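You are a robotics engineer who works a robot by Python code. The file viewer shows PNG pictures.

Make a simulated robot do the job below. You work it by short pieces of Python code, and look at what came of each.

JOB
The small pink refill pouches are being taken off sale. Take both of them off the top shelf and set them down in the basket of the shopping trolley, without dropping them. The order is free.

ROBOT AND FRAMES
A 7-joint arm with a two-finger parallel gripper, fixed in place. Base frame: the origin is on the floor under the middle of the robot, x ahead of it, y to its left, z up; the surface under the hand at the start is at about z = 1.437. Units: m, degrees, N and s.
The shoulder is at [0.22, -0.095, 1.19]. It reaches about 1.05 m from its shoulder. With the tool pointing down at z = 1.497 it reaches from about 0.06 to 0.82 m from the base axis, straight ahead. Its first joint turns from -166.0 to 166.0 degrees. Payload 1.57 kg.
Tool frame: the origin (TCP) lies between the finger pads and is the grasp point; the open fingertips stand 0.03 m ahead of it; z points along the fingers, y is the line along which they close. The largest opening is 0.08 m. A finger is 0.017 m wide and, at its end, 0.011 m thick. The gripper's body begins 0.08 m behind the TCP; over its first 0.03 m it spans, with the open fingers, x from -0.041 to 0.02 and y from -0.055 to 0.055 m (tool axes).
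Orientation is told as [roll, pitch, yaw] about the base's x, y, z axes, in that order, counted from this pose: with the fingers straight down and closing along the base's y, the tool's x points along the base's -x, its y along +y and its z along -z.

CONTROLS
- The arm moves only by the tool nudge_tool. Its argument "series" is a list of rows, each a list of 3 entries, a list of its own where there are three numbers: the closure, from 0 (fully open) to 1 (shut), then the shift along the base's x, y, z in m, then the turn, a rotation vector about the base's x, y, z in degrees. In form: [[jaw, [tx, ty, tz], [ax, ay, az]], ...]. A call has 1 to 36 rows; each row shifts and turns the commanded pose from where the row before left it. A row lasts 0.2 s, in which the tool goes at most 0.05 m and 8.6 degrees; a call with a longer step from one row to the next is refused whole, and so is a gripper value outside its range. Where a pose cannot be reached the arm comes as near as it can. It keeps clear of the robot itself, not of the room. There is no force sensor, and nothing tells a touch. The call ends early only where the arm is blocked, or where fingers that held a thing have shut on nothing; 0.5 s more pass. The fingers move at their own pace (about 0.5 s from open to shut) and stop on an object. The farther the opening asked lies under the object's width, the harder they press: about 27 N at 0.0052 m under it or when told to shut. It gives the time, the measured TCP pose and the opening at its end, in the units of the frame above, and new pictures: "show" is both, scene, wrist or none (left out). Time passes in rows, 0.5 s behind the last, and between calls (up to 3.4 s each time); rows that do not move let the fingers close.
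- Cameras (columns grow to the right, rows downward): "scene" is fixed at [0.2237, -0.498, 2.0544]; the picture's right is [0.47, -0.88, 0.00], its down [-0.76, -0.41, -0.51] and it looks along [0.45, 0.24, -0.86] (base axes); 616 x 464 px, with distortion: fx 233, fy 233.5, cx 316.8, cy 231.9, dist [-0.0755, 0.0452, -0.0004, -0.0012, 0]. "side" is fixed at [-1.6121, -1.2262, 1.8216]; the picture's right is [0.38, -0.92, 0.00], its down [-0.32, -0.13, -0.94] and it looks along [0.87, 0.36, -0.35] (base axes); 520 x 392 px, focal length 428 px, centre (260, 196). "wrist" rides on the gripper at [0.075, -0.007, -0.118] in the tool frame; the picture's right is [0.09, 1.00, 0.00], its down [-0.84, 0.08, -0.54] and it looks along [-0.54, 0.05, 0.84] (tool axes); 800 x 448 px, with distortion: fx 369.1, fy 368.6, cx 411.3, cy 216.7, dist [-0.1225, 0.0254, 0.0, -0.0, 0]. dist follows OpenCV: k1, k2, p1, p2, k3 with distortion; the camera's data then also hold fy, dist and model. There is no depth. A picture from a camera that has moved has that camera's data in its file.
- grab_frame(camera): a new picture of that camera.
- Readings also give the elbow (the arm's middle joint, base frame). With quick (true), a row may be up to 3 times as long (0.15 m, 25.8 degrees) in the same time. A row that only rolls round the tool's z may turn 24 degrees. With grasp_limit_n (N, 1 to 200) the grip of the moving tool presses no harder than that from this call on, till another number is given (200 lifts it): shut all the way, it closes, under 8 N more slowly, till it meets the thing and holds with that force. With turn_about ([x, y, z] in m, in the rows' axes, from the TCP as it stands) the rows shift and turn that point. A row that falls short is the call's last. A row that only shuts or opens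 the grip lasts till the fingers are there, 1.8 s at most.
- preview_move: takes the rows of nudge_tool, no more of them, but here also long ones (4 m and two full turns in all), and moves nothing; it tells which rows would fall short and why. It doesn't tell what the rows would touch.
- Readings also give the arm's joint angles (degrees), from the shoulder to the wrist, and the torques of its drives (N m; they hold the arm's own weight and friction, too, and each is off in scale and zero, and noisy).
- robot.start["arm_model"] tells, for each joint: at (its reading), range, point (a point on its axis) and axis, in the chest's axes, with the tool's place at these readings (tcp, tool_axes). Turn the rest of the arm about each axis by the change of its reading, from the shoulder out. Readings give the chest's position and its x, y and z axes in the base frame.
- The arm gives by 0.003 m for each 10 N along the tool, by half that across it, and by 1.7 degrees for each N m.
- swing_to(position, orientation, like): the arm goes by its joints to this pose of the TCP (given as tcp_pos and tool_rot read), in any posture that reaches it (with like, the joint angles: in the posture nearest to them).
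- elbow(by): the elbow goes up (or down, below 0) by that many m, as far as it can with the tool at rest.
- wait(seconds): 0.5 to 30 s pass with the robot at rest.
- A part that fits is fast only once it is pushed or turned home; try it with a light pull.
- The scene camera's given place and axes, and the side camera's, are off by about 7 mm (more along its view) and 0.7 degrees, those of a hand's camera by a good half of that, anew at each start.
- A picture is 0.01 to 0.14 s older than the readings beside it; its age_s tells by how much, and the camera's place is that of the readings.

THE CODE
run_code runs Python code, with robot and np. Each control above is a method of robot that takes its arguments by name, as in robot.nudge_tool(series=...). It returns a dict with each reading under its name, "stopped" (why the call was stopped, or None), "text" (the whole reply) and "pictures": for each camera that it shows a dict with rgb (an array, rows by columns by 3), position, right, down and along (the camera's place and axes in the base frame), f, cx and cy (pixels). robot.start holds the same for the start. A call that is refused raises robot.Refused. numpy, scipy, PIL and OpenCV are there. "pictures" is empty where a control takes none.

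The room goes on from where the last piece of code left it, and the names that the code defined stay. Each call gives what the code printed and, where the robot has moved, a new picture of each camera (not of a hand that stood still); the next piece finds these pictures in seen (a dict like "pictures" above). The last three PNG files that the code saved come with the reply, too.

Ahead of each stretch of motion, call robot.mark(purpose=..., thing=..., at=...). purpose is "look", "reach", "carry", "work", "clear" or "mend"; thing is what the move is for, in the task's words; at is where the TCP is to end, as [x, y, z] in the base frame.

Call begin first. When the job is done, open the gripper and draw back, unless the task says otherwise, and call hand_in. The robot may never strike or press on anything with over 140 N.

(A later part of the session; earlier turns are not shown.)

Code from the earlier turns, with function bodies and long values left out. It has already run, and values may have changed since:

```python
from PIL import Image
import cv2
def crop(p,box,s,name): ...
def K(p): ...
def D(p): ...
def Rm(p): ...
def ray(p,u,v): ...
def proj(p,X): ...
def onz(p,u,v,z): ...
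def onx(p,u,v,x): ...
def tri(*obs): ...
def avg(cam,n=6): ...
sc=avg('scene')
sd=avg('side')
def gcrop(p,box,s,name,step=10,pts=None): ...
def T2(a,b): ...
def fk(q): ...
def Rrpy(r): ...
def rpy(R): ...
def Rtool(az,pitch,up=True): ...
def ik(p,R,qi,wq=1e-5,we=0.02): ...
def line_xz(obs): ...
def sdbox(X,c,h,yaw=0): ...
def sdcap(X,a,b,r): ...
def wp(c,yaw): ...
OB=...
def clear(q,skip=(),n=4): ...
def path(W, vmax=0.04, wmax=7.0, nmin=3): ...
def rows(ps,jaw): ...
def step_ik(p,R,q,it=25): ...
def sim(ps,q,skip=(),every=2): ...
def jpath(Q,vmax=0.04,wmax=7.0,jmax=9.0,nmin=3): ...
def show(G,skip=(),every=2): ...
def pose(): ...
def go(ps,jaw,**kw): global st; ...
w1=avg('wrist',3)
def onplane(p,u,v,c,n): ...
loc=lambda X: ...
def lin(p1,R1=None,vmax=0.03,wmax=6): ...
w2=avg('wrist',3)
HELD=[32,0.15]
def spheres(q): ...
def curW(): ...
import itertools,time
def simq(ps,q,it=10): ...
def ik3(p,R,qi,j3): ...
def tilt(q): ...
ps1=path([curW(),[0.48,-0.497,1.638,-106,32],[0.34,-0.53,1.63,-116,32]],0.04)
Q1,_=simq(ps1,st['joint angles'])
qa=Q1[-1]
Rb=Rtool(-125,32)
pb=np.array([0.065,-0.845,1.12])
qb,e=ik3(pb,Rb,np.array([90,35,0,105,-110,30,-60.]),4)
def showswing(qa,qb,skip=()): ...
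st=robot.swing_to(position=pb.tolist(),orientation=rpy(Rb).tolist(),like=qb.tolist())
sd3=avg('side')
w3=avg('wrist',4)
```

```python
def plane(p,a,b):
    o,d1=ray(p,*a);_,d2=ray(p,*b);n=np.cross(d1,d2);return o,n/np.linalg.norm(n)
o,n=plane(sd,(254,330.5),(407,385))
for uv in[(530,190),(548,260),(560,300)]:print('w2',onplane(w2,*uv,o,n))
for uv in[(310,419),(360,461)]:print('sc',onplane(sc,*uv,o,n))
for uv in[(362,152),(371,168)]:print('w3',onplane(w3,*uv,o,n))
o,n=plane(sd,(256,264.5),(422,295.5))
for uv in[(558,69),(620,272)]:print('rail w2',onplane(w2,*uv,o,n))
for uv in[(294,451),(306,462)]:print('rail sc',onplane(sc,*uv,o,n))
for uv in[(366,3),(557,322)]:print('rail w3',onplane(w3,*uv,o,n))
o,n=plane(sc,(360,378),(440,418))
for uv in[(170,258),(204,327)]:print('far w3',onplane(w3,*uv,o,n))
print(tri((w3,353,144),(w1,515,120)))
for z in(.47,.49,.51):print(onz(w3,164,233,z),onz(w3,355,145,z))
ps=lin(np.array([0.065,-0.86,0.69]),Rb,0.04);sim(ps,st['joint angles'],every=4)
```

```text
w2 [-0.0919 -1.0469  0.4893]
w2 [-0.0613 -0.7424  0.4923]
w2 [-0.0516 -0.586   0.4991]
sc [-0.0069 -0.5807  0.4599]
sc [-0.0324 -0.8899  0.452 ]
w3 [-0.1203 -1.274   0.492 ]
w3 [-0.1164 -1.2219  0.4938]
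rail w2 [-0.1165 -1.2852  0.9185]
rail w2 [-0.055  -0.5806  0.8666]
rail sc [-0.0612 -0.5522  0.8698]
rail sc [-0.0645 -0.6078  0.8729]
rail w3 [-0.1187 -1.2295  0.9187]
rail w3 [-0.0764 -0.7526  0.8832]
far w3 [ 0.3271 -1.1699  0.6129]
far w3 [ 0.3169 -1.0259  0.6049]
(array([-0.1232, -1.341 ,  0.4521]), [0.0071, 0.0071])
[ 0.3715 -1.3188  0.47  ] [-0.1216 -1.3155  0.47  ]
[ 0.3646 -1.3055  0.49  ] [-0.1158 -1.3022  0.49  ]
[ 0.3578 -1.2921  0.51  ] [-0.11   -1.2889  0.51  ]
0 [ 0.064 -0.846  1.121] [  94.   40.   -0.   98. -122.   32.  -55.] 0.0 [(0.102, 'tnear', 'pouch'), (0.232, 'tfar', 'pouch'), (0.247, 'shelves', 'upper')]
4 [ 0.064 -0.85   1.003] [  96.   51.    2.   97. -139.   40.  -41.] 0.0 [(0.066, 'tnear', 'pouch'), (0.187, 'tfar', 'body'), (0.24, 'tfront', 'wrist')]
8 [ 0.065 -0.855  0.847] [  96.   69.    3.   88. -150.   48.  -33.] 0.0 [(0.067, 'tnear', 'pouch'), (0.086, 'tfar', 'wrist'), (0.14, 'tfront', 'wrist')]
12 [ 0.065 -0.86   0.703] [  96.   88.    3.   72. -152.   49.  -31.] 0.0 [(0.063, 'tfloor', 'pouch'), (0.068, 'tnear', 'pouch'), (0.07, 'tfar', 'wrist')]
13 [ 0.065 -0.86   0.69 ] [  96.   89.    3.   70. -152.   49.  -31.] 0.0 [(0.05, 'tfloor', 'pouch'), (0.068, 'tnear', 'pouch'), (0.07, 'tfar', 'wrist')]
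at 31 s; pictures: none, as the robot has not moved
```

```python
go(lin(np.array([0.065,-0.86,0.672]),Rb,0.04),1)
w4=avg('wrist',1);sd4=avg('side',2)
gcrop(sd4,(280,260,380,370),9,'b.png',10,[pose()[0],pose()[0]+np.array([-.015,-.02,-.15]),[.05,-.88,.49]])
def ortho(p,z,x0=-.15,x1=.4,y0=-1.35,y1=-.75,res=0.001):
    X,Y=np.meshgrid(np.arange(x1,x0,-res),np.arange(y0,y1,res));Pw=np.c_[X.ravel(),Y.ravel(),np.full(X.size,z)]
    c=(Pw-p['position'])@Rm(p).T;x=c[:,0]/c[:,2];y=c[:,1]/c[:,2];r2=x*x+y*y;d=D(p);k=1+d[0]*r2+d[1]*r2*r2
    u=(p['f']*x*k+p['cx']).reshape(X.shape).astype('f4');v=(p.get('fy',p['f'])*y*k+p['cy']).reshape(X.shape).astype('f4')
    return cv2.remap(p['rgb'],u,v,cv2.INTER_CUBIC)
Image.fromarray(np.hstack([ortho(w3,.49),ortho(w4,.49)])).save('a.png')
```

```text
time_s: 37.9
tcp_pos: [0.0664, -0.8601, 0.6712]
tool_rot: [-0.3, 57.9, 55.0]
width: 0.002
joint angles: [96.2, 91.4, 3.0, 68.1, -153.4, 49.5, -30.8]
joint torques: [0.13, -39.59, 0.84, -8.26, -0.4, 1.35, -0.12]
elbow: [0.1746, -0.5245, 1.1394]
joints allow a turn about the tool's z of: [220.0, -240.0]
chest position: [0.2196, -0.004, 1.1889]
chest axes: [[1.0, 0.0, -0.0006], [0.0, 1.0, 0.0024], [0.0006, -0.0024, 1.0]]
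aim [ 0.065 -0.86   0.672] [ 0. 58. 55.]
[(0.033, 'tfloor', 'pouch'), (0.067, 'tnear', 'pouch'), (0.071, 'tfar', 'wrist'), (0.101, 'tfront', 'fore')]
at 38 s; pictures: scene, wrist, side, b.png, a.png
```

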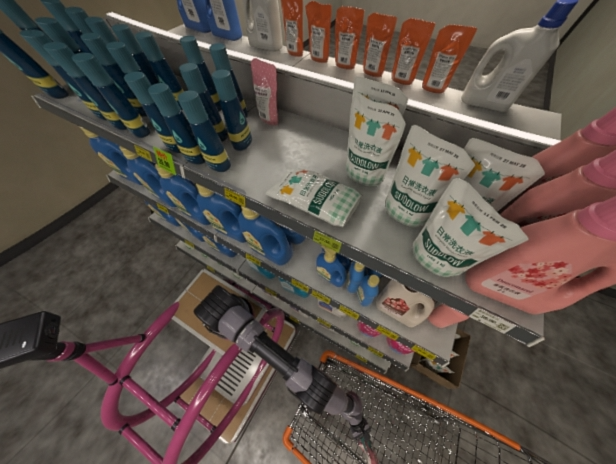

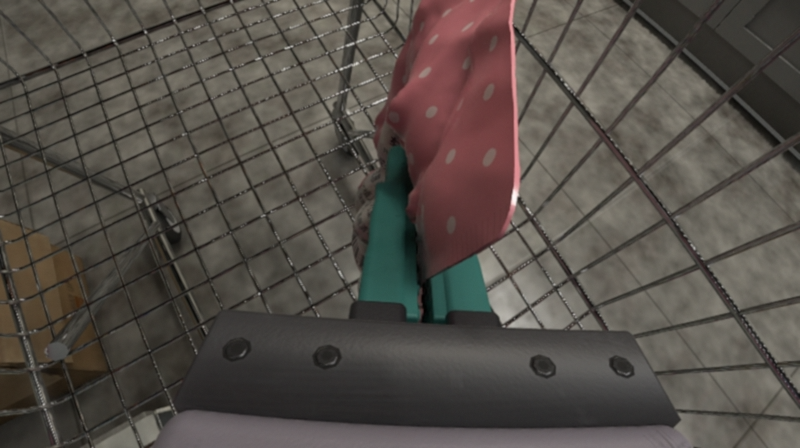

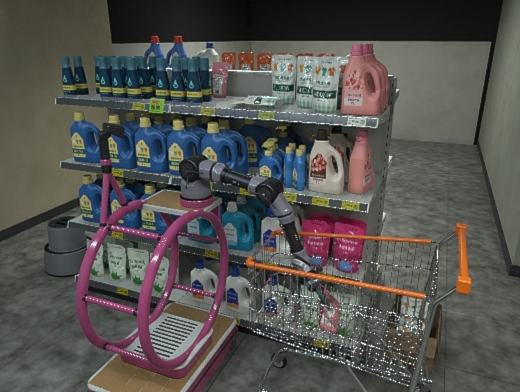

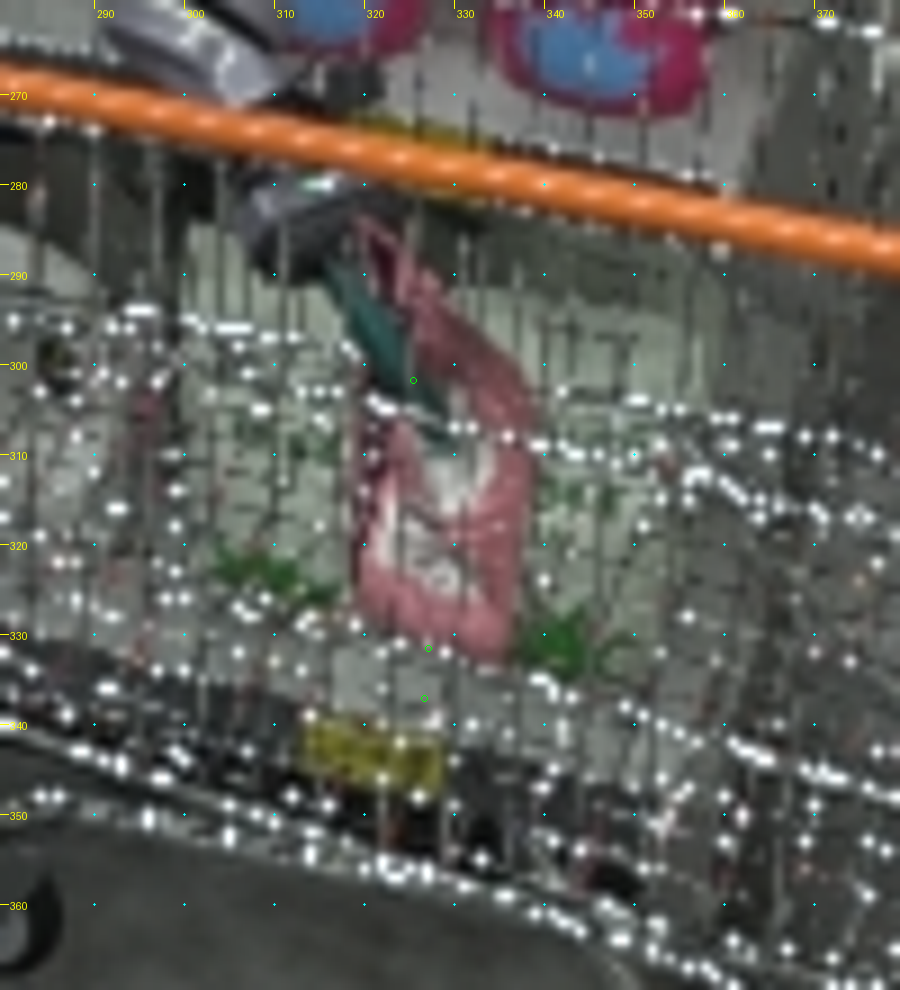

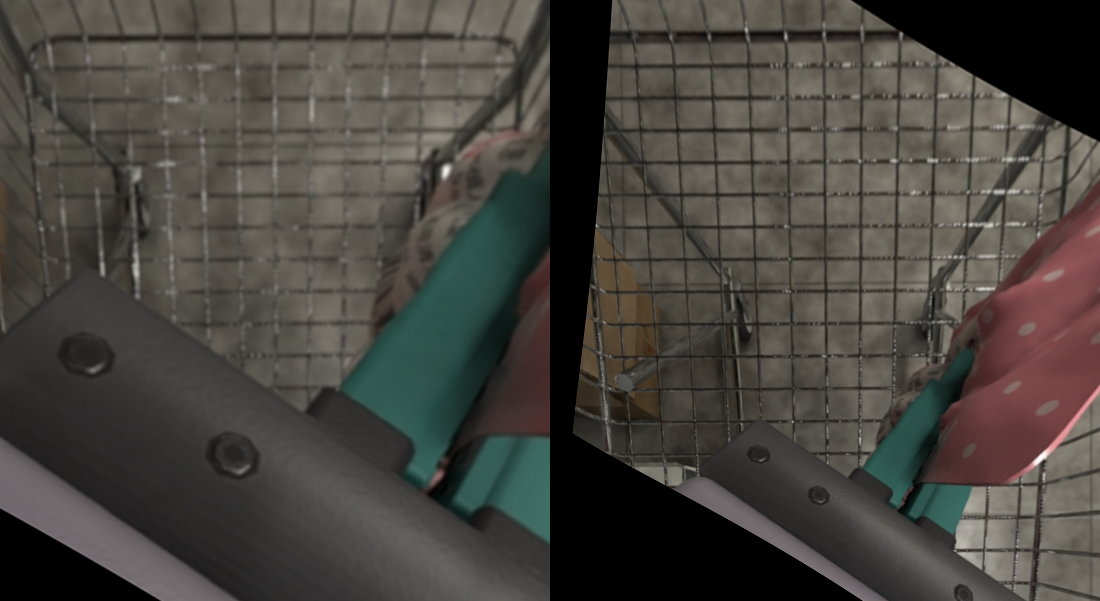

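```python
p,R=pose();go(lin(np.array([p[0],p[1],0.637]),None,0.016),1)
w5=avg('wrist',1);sd5=avg('side',2)
gcrop(sd5,(280,260,380,370),9,'b.png',10,[pose()[0],pose()[0]+np.array([-.015,-.02,-.15]),[.05,-.88,.49]])
Image.fromarray(np.hstack([w4['rgb'][:330,320:560],w5['rgb'][:330,320:560]])).resize((1440,990),Image.BICUBIC).save('a.png')
```

```text
time_s: 39.5
tcp_pos: [0.0667, -0.8579, 0.6397]
tool_rot: [-0.3, 58.0, 54.3]
width: 0.002
joint angles: [95.6, 96.2, 2.5, 62.1, -151.5, 48.5, -31.3]
joint torques: [0.35, -34.16, 0.78, -6.41, -0.22, 0.42, -0.01]
elbow: [0.1814, -0.5172, 1.1002]
joints allow a turn about the tool's z of: [220.0, -250.0]
chest position: [0.2196, -0.0037, 1.1889]
chest axes: [[1.0, 0.0, -0.0006], [0.0, 1.0, 0.0021], [0.0006, -0.0021, 1.0]]
aim [ 0.0664 -0.8601  0.637 ] [-0.3 57.9 55. ]
[(0.001, 'tfloor', 'pouch'), (0.068, 'tnear', 'pouch'), (0.069, 'tfar', 'wrist'), (0.081, 'tfront', 'elbow2')]
at 41 s; pictures: scene, wrist, side, b.png, a.png
```

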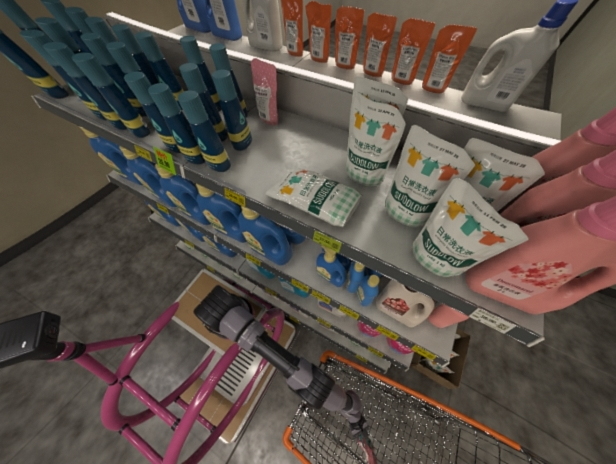

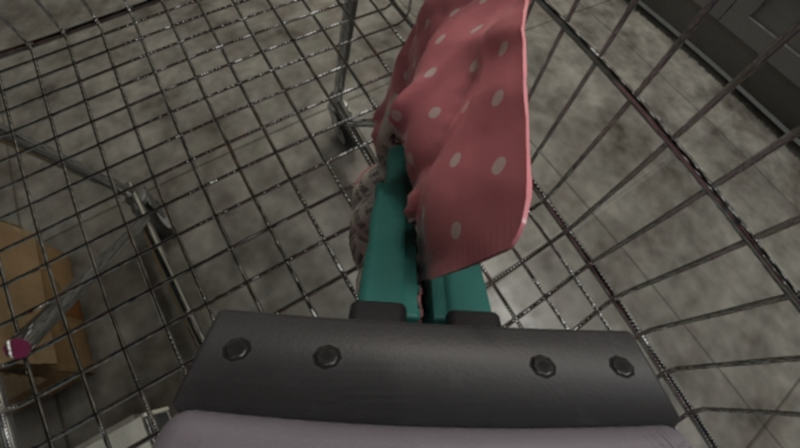

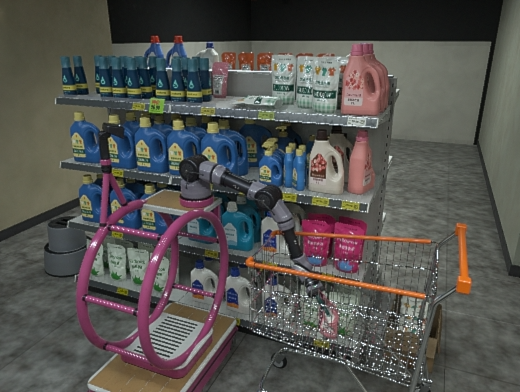

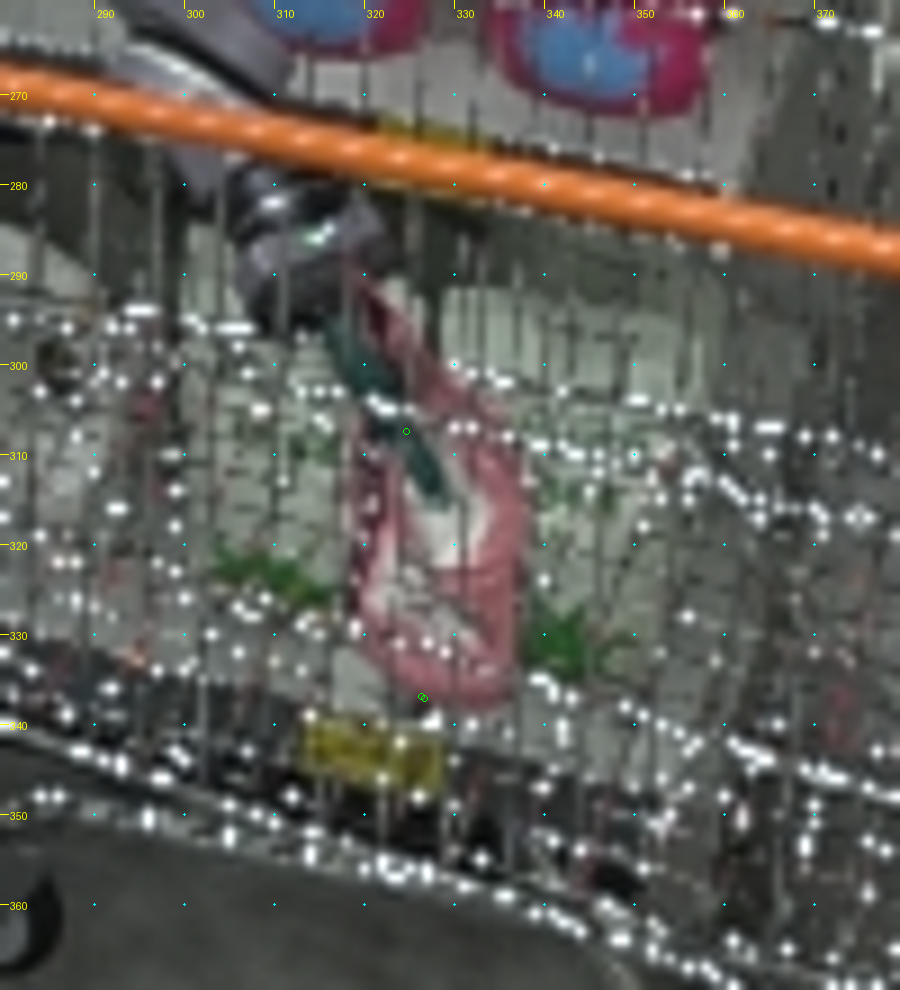

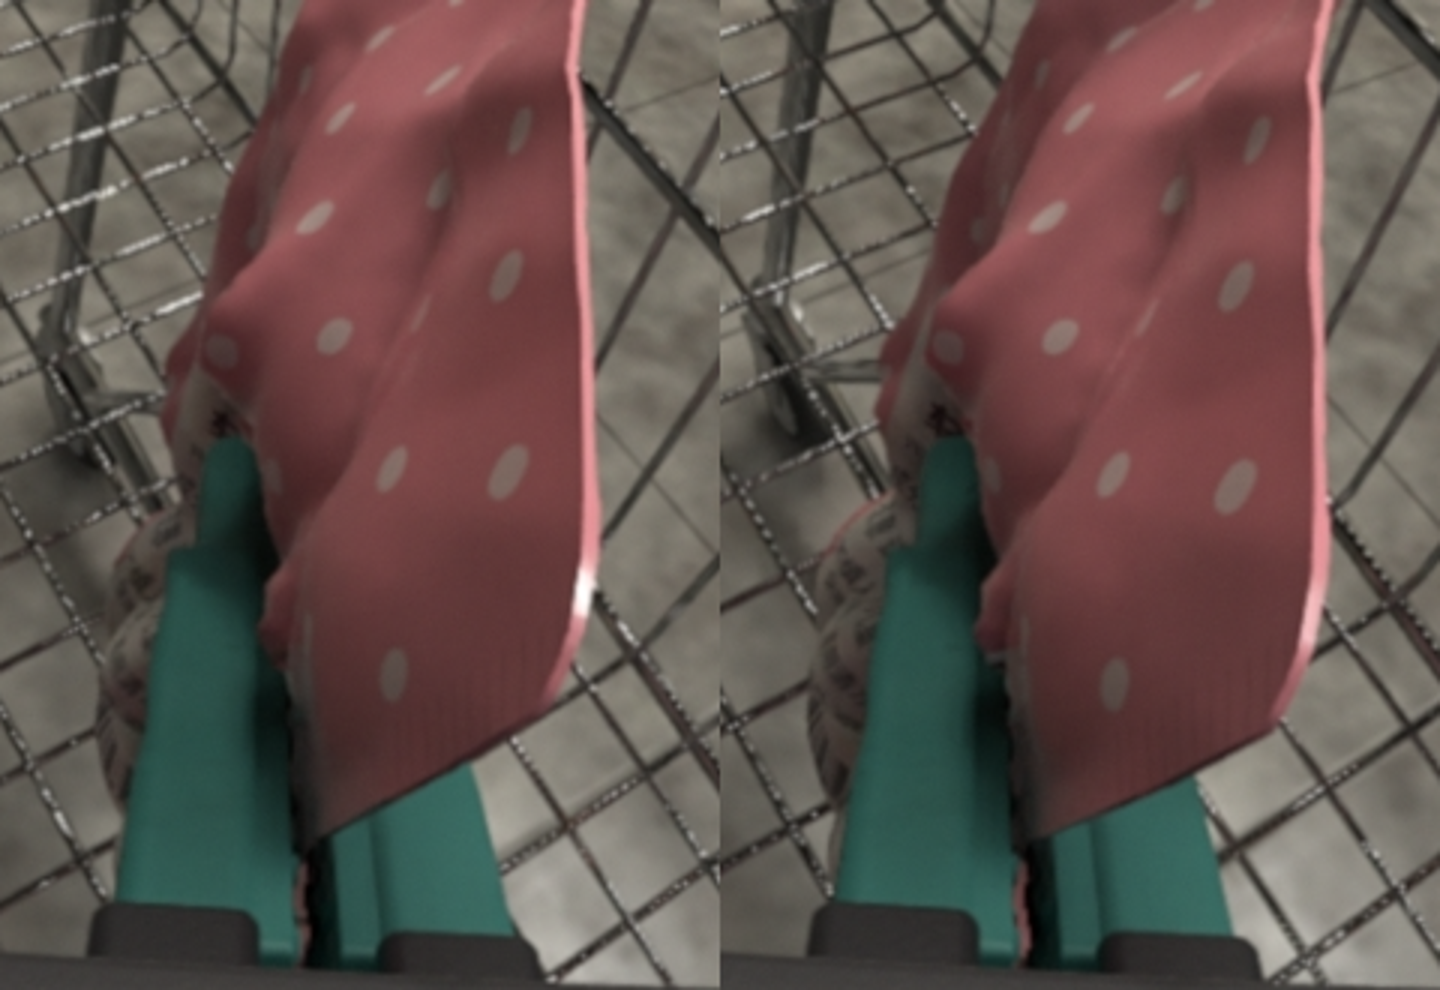

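```python
HELD=None
OB['A']=lambda X:sdbox(X,[.054,-.876,.605],[.025,.062,.11],-35)
c=curW();ps=path([c,[c[0]+.022,c[1]+.032,0.72,-125,32],[0.12,-0.80,1.06,-122,32]],0.044);ps[0]=pose()
ps=[ps[0]]*5+ps;sim(ps,st['joint angles'],every=3)
jaw=[.88,.72,.5,.25,0]+[0]*(len(ps)-6)
robot.mark(purpose='clear',thing='small pink refill pouch in the basket',at=ps[-1][0].tolist())
go(ps,jaw)
sd6=avg('side',2);gcrop(sd6,(280,260,380,370),9,'b.png',10)
```

```text
0 [ 0.067 -0.858  0.64 ] [  95.   96.    3.   62. -151.   48.  -32.] 0.0 [(0.013, 'A', 'finger'), (0.068, 'tfar', 'wrist'), (0.072, 'tnear', 'finger')]
3 [ 0.067 -0.858  0.64 ] [  95.   96.    3.   62. -151.   48.  -32.] 0.0 [(0.013, 'A', 'finger'), (0.068, 'tfar', 'wrist'), (0.072, 'tnear', 'finger')]
6 [ 0.071 -0.852  0.652] [  95.   94.    2.   66. -152.   50.  -31.] 0.0 [(0.013, 'A', 'finger'), (0.063, 'tfar', 'wrist'), (0.075, 'tnear', 'finger')]
9 [ 0.095 -0.82   0.759] [  93.   78.    2.   88. -155.   55.  -28.] 0.0 [(0.029, 'A', 'finger'), (0.038, 'tfar', 'wrist'), (0.086, 'tfront', 'wrist')]
12 [ 0.111 -0.807  0.887] [  92.   61.    3.  101. -152.   53.  -30.] 0.0 [(0.076, 'tfar', 'wrist'), (0.111, 'tnear', 'finger'), (0.123, 'tfront', 'wrist')]
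15 [ 0.119 -0.8    1.017] [  92.   46.    3.  108. -143.   46.  -37.] 0.0 [(0.15, 'tnear', 'finger'), (0.158, 'tfar', 'body'), (0.223, 'shelves', 'wrist')]
17 [ 0.12 -0.8   1.06] [  92.   41.    3.  109. -139.   42.  -40.] 0.0 [(0.18, 'tnear', 'finger'), (0.195, 'tfar', 'body'), (0.226, 'shelves', 'wrist')]
time_s: 46.5
tcp_pos: [0.1189, -0.8004, 1.0579]
tool_rot: [0.0, 58.1, 58.3]
width: 0.0801
joint angles: [92.5, 40.8, 3.2, 109.4, -140.0, 42.6, -39.6]
joint torques: [-0.86, -27.86, 1.18, -8.17, -0.3, 0.61, -0.01]
elbow: [0.2068, -0.41, 1.4904]
joints allow a turn about the tool's z of: [270.0, -190.0]
chest position: [0.2196, -0.0034, 1.1889]
chest axes: [[1.0, 0.0, -0.0006], [0.0, 1.0, 0.0019], [0.0006, -0.0019, 1.0]]
aim [ 0.12 -0.8   1.06] [-0. 58. 58.]
[(0.179, 'tnear', 'finger'), (0.196, 'tfar', 'body'), (0.228, 'shelves', 'wrist'), (0.25, 'shelf', 'elbow')]
at 46 s; pictures: scene, wrist, side, b.png
```

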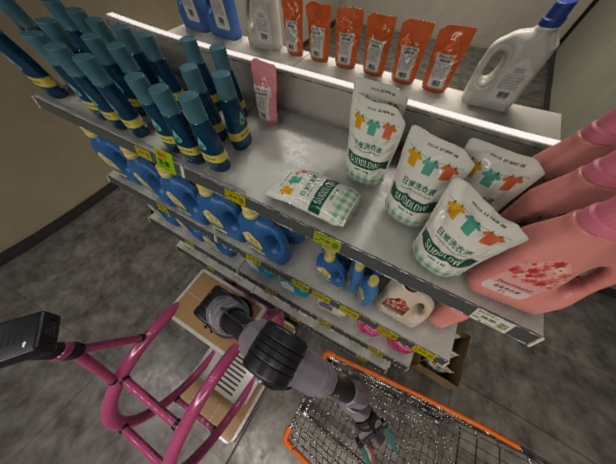

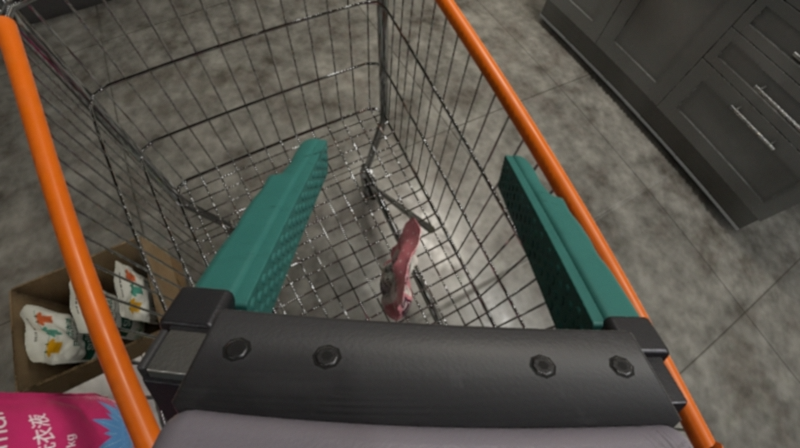

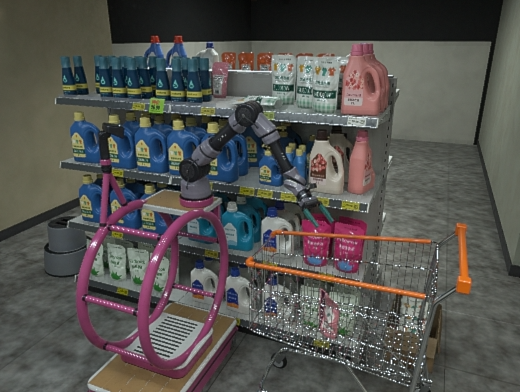

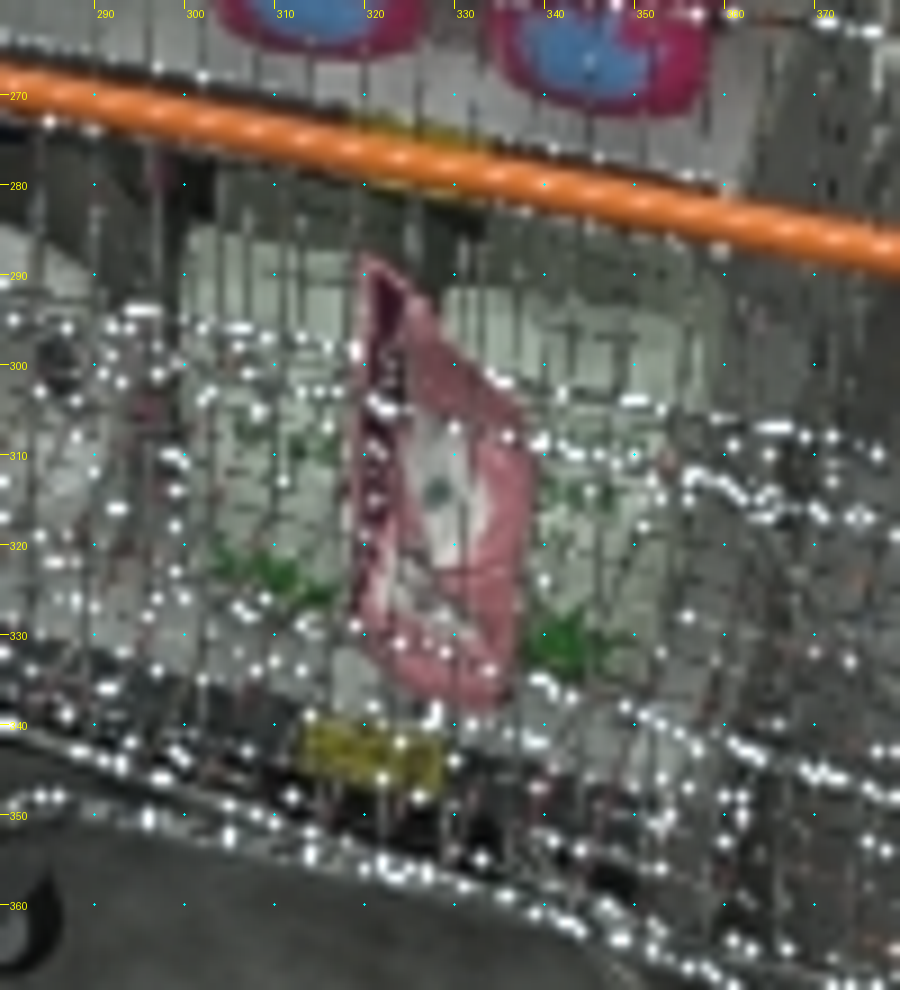

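```python
o,n=plane(sd,(228.3,65),(226.3,90))
for uv in[(276,70),(276.3,80),(275.8,92),(275.8,102),(277,114)]:print('near seam',onplane(sc,*uv,o,n))
o,n=plane(sd,(212.2,66),(212.3,90))
for uv in[(250.5,63),(252,75),(253.5,88),(256,103)]:print('far seam',onplane(sc,*uv,o,n))
qn=np.array(st['joint angles'])
cB=np.array([0.948,0.116])
for az,pit,z in((55,20,1.60),(55,25,1.60),(58,20,1.60),(60,20,1.60),(60,18,1.61),(63,15,1.61),(50,28,1.60)):
    R=Rtool(az,pit);p=np.r_[cB-0.02*np.array([np.cos(np.radians(az)),np.sin(np.radians(az))]),z]
    for j3 in(0,-15):
      for qi in([2,28,0,55,46,73,87],[2,28,0,55,-90,-73,-50]):
        q,e=ik3(p,R,np.array(qi,float),j3);print(az,pit,z,q.round(0),round(e,4),clear(q,('B','back'),3))
```

```text
near seam [0.9324 0.0425 1.6702]
near seam [0.9297 0.045  1.6382]
near seam [0.9082 0.0382 1.6076]
near seam [0.8985 0.0373 1.5756]
near seam [0.9127 0.0516 1.5159]
far seam [0.9547 0.1718 1.6588]
far seam [0.9441 0.1675 1.6232]
far seam [0.9305 0.1617 1.5829]
far seam [0.9251 0.161  1.5259]
55 20 1.6 [-2. 26.  0. 53. 40. 71. 96.] 0.0 [(0.057, 'lying', 'elbow2'), (0.063, 'bottles', 'body'), (0.088, 'shelf', 'elbow')]
55 20 1.6 [  -2.   26.   -0.   53. -101.  -71.  -44.] 0.0 [(0.057, 'lying', 'elbow2'), (0.063, 'bottles', 'body'), (0.088, 'shelf', 'elbow')]
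55 20 1.6 [-10.  26. -15.  53.  47.  76.  93.] 0.0 [(0.062, 'lying', 'elbow2'), (0.063, 'bottles', 'body'), (0.084, 'shelf', 'elbow')]
55 20 1.6 [-10.  26. -15.  53. -91. -76. -45.] 0.0 [(0.061, 'lying', 'elbow2'), (0.063, 'bottles', 'body'), (0.084, 'shelf', 'elbow')]
55 25 1.6 [ -3.  28.   0.  47.  31.  77. 101.] 0.0 [(0.049, 'lying', 'elbow2'), (0.062, 'bottles', 'body'), (0.073, 'shelf', 'elbow')]
55 25 1.6 [  -3.   28.   -0.   47. -106.  -77.  -36.] 0.0 [(0.049, 'lying', 'elbow2'), (0.062, 'bottles', 'body'), (0.072, 'shelf', 'elbow')]
55 25 1.6 [-10.  28. -15.  47.  39.  81.  97.] 0.0 [(0.054, 'lying', 'elbow2'), (0.062, 'bottles', 'body'), (0.069, 'shelf', 'elbow')]
55 25 1.6 [-10.  28. -15.  47. -95. -81. -37.] 0.0 [(0.054, 'lying', 'elbow2'), (0.062, 'bottles', 'body'), (0.068, 'shelf', 'elbow')]
58 20 1.6 [-1. 28.  0. 50. 39. 76. 94.] 0.0 [(0.047, 'lying', 'elbow2'), (0.07, 'bottles', 'body'), (0.075, 'shelf', 'elbow')]
58 20 1.6 [ -1.  28.   0.  50. -98. -76. -44.] 0.0 [(0.047, 'lying', 'elbow2'), (0.07, 'bottles', 'body'), (0.074, 'shelf', 'elbow')]
58 20 1.6 [ -9.  28. -15.  50.  46.  80.  90.] 0.0 [(0.051, 'lying', 'elbow2'), (0.07, 'bottles', 'body'), (0.07, 'shelf', 'elbow')]
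58 20 1.6 [ -9.  28. -15.  50. -88. -80. -44.] 0.0 [(0.051, 'lying', 'elbow2'), (0.069, 'shelf', 'elbow'), (0.07, 'bottles', 'body')]
60 20 1.6 [-1. 29.  0. 48. 39. 79. 92.] 0.0 [(0.038, 'lying', 'elbow2'), (0.065, 'shelf', 'elbow'), (0.074, 'bottles', 'body')]
60 20 1.6 [ -1.  29.   0.  48. -96. -79. -43.] 0.0 [(0.038, 'lying', 'elbow2'), (0.064, 'shelf', 'elbow'), (0.074, 'bottles', 'body')]
60 20 1.6 [ -8.  30. -15.  48.  46.  84.  89.] 0.0 [(0.042, 'lying', 'elbow2'), (0.059, 'shelf', 'elbow'), (0.074, 'bottles', 'body')]
60 20 1.6 [ -8.  30. -15.  48. -86. -84. -43.] 0.0 [(0.042, 'lying', 'elbow2'), (0.059, 'shelf', 'elbow'), (0.074, 'bottles', 'body')]
60 18 1.61 [-1. 29.  0. 47. 41. 78. 92.] 0.0 [(0.038, 'lying', 'elbow2'), (0.065, 'shelf', 'elbow'), (0.074, 'bottles', 'body')]
60 18 1.61 [ -1.  29.   0.  47. -95. -78. -44.] 0.0 [(0.038, 'lying', 'elbow2'), (0.065, 'shelf', 'elbow'), (0.074, 'bottles', 'body')]
60 18 1.61 [ -8.  30. -15.  47.  48.  83.  89.] 0.0 [(0.042, 'lying', 'elbow2'), (0.059, 'shelf', 'elbow'), (0.074, 'bottles', 'body')]
60 18 1.61 [ -8.  30. -15.  47. -84. -83. -44.] 0.0 [(0.042, 'lying', 'elbow2'), (0.059, 'shelf', 'elbow'), (0.074, 'bottles', 'body')]
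63 15 1.61 [ 0. 30.  0. 47. 45. 81. 87.] 0.0 [(0.029, 'lying', 'elbow2'), (0.057, 'shelf', 'elbow'), (0.08, 'bottles', 'finger')]
63 15 1.61 [  0.  30.   0.  47. -89. -81. -47.] 0.0 [(0.029, 'lying', 'elbow2'), (0.057, 'shelf', 'elbow'), (0.08, 'bottles', 'finger')]
63 15 1.61 [ -7.  31. -15.  47.  52.  86.  84.] 0.0 [(0.032, 'lying', 'elbow2'), (0.05, 'shelf', 'elbow'), (0.08, 'bottles', 'finger')]
63 15 1.61 [ -7.  31. -15.  47. -78. -86. -46.] 0.0 [(0.032, 'lying', 'elbow2'), (0.05, 'shelf', 'elbow'), (0.08, 'bottles', 'finger')]
50 28 1.6 [ -4.  27.  -0.  48.  25.  74. 108.] 0.0 [(0.051, 'bottles', 'body'), (0.062, 'lying', 'elbow2'), (0.083, 'shelf', 'elbow')]
50 28 1.6 [  -4.   27.   -0.   47. -114.  -74.  -31.] 0.0 [(0.051, 'bottles', 'body'), (0.062, 'lying', 'elbow2'), (0.083, 'shelf', 'elbow')]
50 28 1.6 [-12.  27. -15.  48.  33.  77. 104.] 0.0 [(0.051, 'bottles', 'body'), (0.067, 'lying', 'elbow'), (0.081, 'shelf', 'elbow')]
50 28 1.6 [ -12.   27.  -15.   47. -103.  -77.  -32.] 0.0 [(0.051, 'bottles', 'body'), (0.067, 'lying', 'elbow'), (0.08, 'shelf', 'elbow')]
at 46 s; pictures: none, as the robot has not moved
```

```python
OB['jug']=lambda X:sdbox(X,[.78,-.83,1.62],[.21,.095,.18])
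OB['wf']=wp((.615,-.668),-23)
RB=Rtool(58,22);gB=np.array([0.932,0.098,1.60]);pB=gB-0.15*RB[:,2];print(pB)
res=[]
for pm,azm,j3 in itertools.product(([.40,-.46,1.62],[.45,-.40,1.64],[.48,-.33,1.66],[.38,-.52,1.6]),(-60,-40,-20),(0,15)):
    Rm_=Rtool(azm,25);qm,e=ik3(np.array(pm),Rm_,np.array([55,-12,0,105,-115,-35,-42.]),j3)
    if e>1e-3:continue
    c1=min(clear(qn+(qm-qn)*s,n=1)[0] for s in np.linspace(0,1,12))
    a,b=fk(qn)[0],fk(qm)[0];dev=max(sdcap(fk(qn+(qm-qn)*s)[0][None],a,b,0)[0] for s in np.linspace(0,1,12))
    ps=path([np.r_[pm,azm,25],[.66,-.15,1.68,28,24],np.r_[pB,58,22]]);Q,em=simq(ps,qm)
    c2=min(clear(q,n=1)[0] for q in Q)
    print(pm,azm,qm.round(0),c1,round(dev,2),c2,Q[-1].round(0),round(em,3),np.abs(np.diff(Q,axis=0)).max().round(0))
```

```text
[ 0.8583 -0.0199  1.6562]
[0.4, -0.46, 1.62] -60 [  67.  -27.    0.  105. -158.  -44.   -0.] (0.097, 'shelf', 'finger') 0.16 (0.049, 'w1', 'wrist') [  3.  20. -13.  53. -83. -97. -37.] 0.0 7.0
[0.4, -0.46, 1.62] -60 [ 100.  -29.   15.  105. -126.  -53.  -21.] (0.157, 'lying', 'finger') 0.14 (0.049, 'w1', 'wrist') [  30.   21.   32.   53. -108.  -86.  -36.] 0.0 7.0
[0.4, -0.46, 1.62] -40 [  84.  -23.   -0.  103. -113.  -65.  -38.] (0.14, 'shelf', 'finger') 0.13 (0.049, 'w1', 'wrist') [  30.   21.   33.   53. -109.  -85.  -36.] 0.0 7.0
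[0.4, -0.46, 1.62] -40 [112. -25.  15. 103. -95. -78. -42.] (0.153, 'lying', 'finger') 0.12 (0.049, 'w1', 'wrist') [  42.   26.   59.   53. -128.  -79.  -32.] 0.0 13.0
[0.4, -0.46, 1.62] -20 [ 92. -16.  -0.  97. -90. -93. -47.] (0.139, 'shelf', 'finger') 0.13 (0.049, 'w1', 'wrist') [  39.   25.   52.   53. -123.  -81.  -33.] 0.0 10.0
[0.4, -0.46, 1.62] -20 [ 114.  -17.   15.   97.  -81. -101.  -46.] (0.157, 'lying', 'finger') 0.12 (0.049, 'w1', 'wrist') [ 161.  -26.  124.   53.  -53. -113.  -32.] 0.0 33.0
[0.45, -0.4, 1.64] -60 [  69.  -30.   10.  103. -164.  -49.   15.] (0.061, 'shelf', 'finger') 0.19 (0.049, 'w1', 'wrist') [ -1.  20. -19.  53. -79. -99. -37.] 0.0 7.0
[0.45, -0.4, 1.64] -60 [  82.  -32.   15.  103. -150.  -50.    4.] (0.099, 'wf', 'finger') 0.17 (0.049, 'w1', 'wrist') [ 13.  19.   3.  53. -91. -93. -38.] 0.0 7.0
[0.45, -0.4, 1.64] -40 [  67.  -28.    0.  103. -132.  -56.  -20.] (0.076, 'shelf', 'finger') 0.17 (0.049, 'w1', 'wrist') [ 17.  20.  10.  53. -95. -91. -37.] 0.0 7.0
[0.45, -0.4, 1.64] -40 [ 102.  -31.   15.  103. -103.  -73.  -32.] (0.12, 'lying', 'finger') 0.15 (0.049, 'w1', 'wrist') [  38.   24.   49.   53. -120.  -81.  -34.] 0.0 9.0
[0.45, -0.4, 1.64] -20 [ 81. -22.  -0.  99. -99. -83. -40.] (0.098, 'shelf', 'finger') 0.15 (0.049, 'w1', 'wrist') [  34.   23.   40.   53. -114.  -84.  -35.] 0.0 7.0
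[0.45, -0.4, 1.64] -20 [108. -24.  15.  99. -83. -97. -40.] (0.126, 'lying', 'finger') 0.14 (0.049, 'w1', 'wrist') [  44.   28.   66.   53. -134.  -78.  -30.] 0.0 21.0
[0.48, -0.33, 1.66] -60 [  71.  -34.   18.  100. -164.  -56.   25.] (0.044, 'shelf', 'finger') 0.21 (0.049, 'w1', 'wrist') [ -1.  20. -21.  53. -78. -99. -37.] 0.0 7.0
[0.48, -0.33, 1.66] -60 [  71.  -34.   18.  100. -164.  -56.   25.] (0.044, 'shelf', 'finger') 0.21 (0.049, 'w1', 'wrist') [ -1.  20. -21.  53. -78. -99. -37.] 0.0 7.0
[0.48, -0.33, 1.66] -40 [  45.  -32.    0.  101. -160.  -54.    8.] (0.005, 'shelf', 'finger') 0.23 (0.049, 'w1', 'wrist') [  -7.   21.  -30.   53.  -73. -102.  -36.] 0.0 9.0
[0.48, -0.33, 1.66] -40 [  93.  -36.   15.  101. -112.  -71.  -20.] (0.124, 'lying', 'finger') 0.18 (0.049, 'w1', 'wrist') [  33.   22.   39.   53. -113.  -84.  -35.] 0.0 7.0
[0.48, -0.33, 1.66] -20 [  67.  -28.   -0.   99. -111.  -75.  -30.] (0.059, 'shelf', 'finger') 0.19 (0.049, 'w1', 'wrist') [  26.   21.   25.   53. -104.  -87.  -37.] 0.0 7.0
[0.48, -0.33, 1.66] -20 [105. -31.  15.  99. -83. -98. -33.] (0.128, 'lying', 'finger') 0.17 (0.049, 'w1', 'wrist') [  44.   28.   64.   53. -133.  -78.  -30.] 0.0 19.0
[0.38, -0.52, 1.6] -60 [  77.  -22.    0.  105. -143.  -42.  -18.] (0.136, 'shelf', 'finger') 0.13 (0.049, 'w1', 'wrist') [ 16.  20.   8.  53. -94. -91. -37.] 0.0 7.0
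[0.38, -0.52, 1.6] -60 [ 102.  -23.   15.  105. -123.  -49.  -30.] (0.17, 'shelf', 'finger') 0.11 (0.049, 'w1', 'wrist') [  32.   22.   37.   53. -112.  -84.  -36.] 0.0 7.0
[0.38, -0.52, 1.6] -40 [  89.  -17.   -0.  101. -107.  -66.  -46.] (0.153, 'shelf', 'finger') 0.11 (0.049, 'w1', 'wrist') [  34.   22.   40.   53. -114.  -84.  -35.] 0.0 7.0
[0.38, -0.52, 1.6] -40 [111. -17.  15. 101. -97. -74. -48.] (0.173, 'shelf', 'finger') 0.11 (0.049, 'w1', 'wrist') [  42.   27.   59.   53. -128.  -79.  -32.] 0.0 15.0
[0.38, -0.52, 1.6] -20 [ 95.  -9.  -0.  94. -89. -94. -52.] (0.148, 'shelf', 'finger') 0.11 (0.049, 'w1', 'wrist') [  41.   26.   55.   53. -125.  -80.  -33.] 0.0 12.0
[0.38, -0.52, 1.6] -20 [113.  -9.  15.  94. -84. -97. -51.] (0.166, 'shelf', 'finger') 0.11 (0.049, 'w1', 'wrist') [ 164.  -24.  131.   53.  -59. -109.  -34.] 0.0 32.0
at 46 s; pictures: none, as the robot has not moved
```

```python
pm=np.array([.39,-.49,1.61]);Rm_=Rtool(-60,25);qm,e=ik3(pm,Rm_,np.array([70,-24,0,105,-150,-42,-10.]),0);print(qm,e)
assert min(clear(qn+(qm-qn)*s,n=1)[0] for s in np.linspace(0,1,15))[0]>0.1
robot.mark(purpose='reach',thing='small pink refill pouch at the back',at=pB.tolist())
st=robot.swing_to(position=pm.tolist(),orientation=rpy(Rm_).tolist(),like=qm.tolist());print(st['text'])
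best=None
for azv in(10,20,28,36,44):
    ps=path([curW(),[.66,-.15,1.68,azv,24],np.r_[pB,58,22]]);ps[0]=pose();Q,em=simq(ps,st['joint angles'])
    c2=min(clear(q,n=1)[0] for q in Q);print(azv,len(ps),c2,Q[-1].round(0),em)
    if c2[0]>0.04 and em<.003 and (best is None or abs(Q[-1][2]+3)<best[0]):best=(abs(Q[-1][2]+3),ps,Q)
show(best[2])
assert best[0]<20 and st['stopped'] is None
go(best[1],0)
w7=avg('wrist',2);sc7=avg('scene',3);sd7=avg('side',3)
gcrop(w7,(250,0,600,260),4,'a.png',20,[gB,gB+0.03*RB[:,2]+0.04*RB[:,1],gB+0.03*RB[:,2]-0.04*RB[:,1]])
t,R=pose();tp=[t+R@np.array([0,s*.045,.03]) for s in(-1,1)]
gcrop(sc7,(210,30,350,180),8,'b.png',10,tp);gcrop(sd7,(190,30,290,120),11,'c.png',10,tp)
```

```text
[  72.5084  -24.6102   -0.      105.1718 -149.7591  -42.4364  -10.0486] 1.2335605714846954e-09
time_s: 50.0
tcp_pos: [0.3901, -0.4891, 1.61]
tool_rot: [-0.8, 65.1, 119.3]
width: 0.0801
joint angles: [73.8, -24.9, 0.5, 105.3, -148.3, -42.7, -10.9]
joint torques: [-0.69, -0.4, 0.46, -12.36, 0.32, 0.62, -0.11]
elbow: [0.1811, 0.0455, 1.5986]
chest position: [0.2208, -0.0013, 1.1908]
chest axes: [[1.0, 0.0, -0.0006], [0.0, 1.0, 0.0006], [0.0006, -0.0006, 1.0]]
10 22 (0.049, 'w1', 'wrist') [ 20.  20.  16.  53. -99. -89. -37.] 0.00023950538419552608
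20 21 (0.049, 'w1', 'wrist') [ 15.  20.   7.  53. -94. -92. -37.] 0.00024207940680232628
28 22 (0.049, 'w1', 'wrist') [ 11.  19.   0.  53. -90. -93. -38.] 0.00024489722021544126
36 24 (0.049, 'w1', 'wrist') [  6.  20.  -7.  53. -86. -95. -37.] 0.0002373939407851847
44 25 (0.049, 'w1', 'wrist') [  1.  20. -17.  53. -80. -98. -37.] 0.00024386625740373055
0 [ 0.39  -0.489  1.61 ] [  74.  -25.    1.  105. -148.  -43.  -11.] [(0.172, 'shelf', 'finger'), (0.175, 'lying', 'finger'), (0.184, 'wf', 'finger')]
2 [ 0.402 -0.464  1.62 ] [  68.  -26.   -3.  105. -144.  -47.  -15.] [(0.155, 'lying', 'finger'), (0.174, 'shelf', 'finger'), (0.193, 'wf', 'finger')]
4 [ 0.43  -0.413  1.637] [  58.  -28.   -8.  103. -136.  -55.  -21.] [(0.131, 'lying', 'finger'), (0.179, 'shelf', 'finger'), (0.216, 'wf', 'finger')]
6 [ 0.464 -0.361  1.652] [  49.  -29.  -10.  101. -130.  -63.  -24.] [(0.126, 'lying', 'finger'), (0.185, 'shelf', 'finger'), (0.216, 'wf', 'finger')]
8 [ 0.504 -0.309  1.664] [  41.  -28.  -10.   98. -123.  -68.  -26.] [(0.126, 'lying', 'finger'), (0.193, 'shelf', 'finger'), (0.225, 'w2', 'finger')]
10 [ 0.551 -0.255  1.673] [  33.  -25.  -10.   95. -117.  -73.  -29.] [(0.13, 'lying', 'finger'), (0.197, 'w1', 'finger'), (0.202, 'shelf', 'finger')]
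12 [ 0.605 -0.201  1.678] [  26.  -20.   -9.   91. -111.  -76.  -32.] [(0.135, 'lying', 'finger'), (0.149, 'w1', 'finger'), (0.207, 'shelf', 'finger')]
14 [ 0.663 -0.148  1.68 ] [  20.  -13.   -7.   86. -104.  -80.  -36.] [(0.133, 'w1', 'finger'), (0.139, 'lying', 'finger'), (0.184, 'bottles', 'finger')]
16 [ 0.725 -0.1    1.676] [ 15.  -4.  -6.  79. -98. -84. -39.] [(0.128, 'w1', 'body'), (0.148, 'bottles', 'finger'), (0.154, 'lying', 'body')]
18 [ 0.791 -0.058  1.668] [ 13.   7.  -3.  68. -93. -88. -40.] [(0.101, 'bottles', 'finger'), (0.106, 'w1', 'wrist'), (0.141, 'B', 'finger')]
20 [ 0.847 -0.026  1.658] [ 11.  17.  -0.  56. -90. -92. -38.] [(0.055, 'w1', 'wrist'), (0.084, 'B', 'finger'), (0.085, 'bottles', 'finger')]
21 [ 0.858 -0.02   1.656] [ 11.  19.   0.  53. -90. -93. -38.] [(0.049, 'w1', 'wrist'), (0.075, 'B', 'finger'), (0.085, 'bottles', 'finger')]
time_s: 55.2
tcp_pos: [0.8596, -0.0218, 1.6554]
tool_rot: [0.6, 67.8, -121.4]
width: 0.0801
joint angles: [13.4, 19.1, 4.2, 53.5, -92.5, -92.2, -37.8]
joint torques: [-0.64, -21.66, 1.4, -11.07, 0.87, 0.71, -0.12]
elbow: [0.3975, -0.1368, 1.5874]
joints allow a turn about the tool's z of: [210.0, -130.0]
chest position: [0.2212, -0.0014, 1.1907]
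chest axes: [[1.0, 0.0001, -0.0009], [-0.0001, 1.0, 0.0007], [0.0009, -0.0007, 1.0]]
aim [ 0.8583 -0.0199  1.6562] [   0.   68. -122.]
[(0.052, 'w1', 'wrist'), (0.074, 'B', 'finger'), (0.083, 'bottles', 'finger'), (0.1, 'lying', 'elbow2')]
at 55 s; pictures: scene, wrist, side, a.png, b.png, c.png
```

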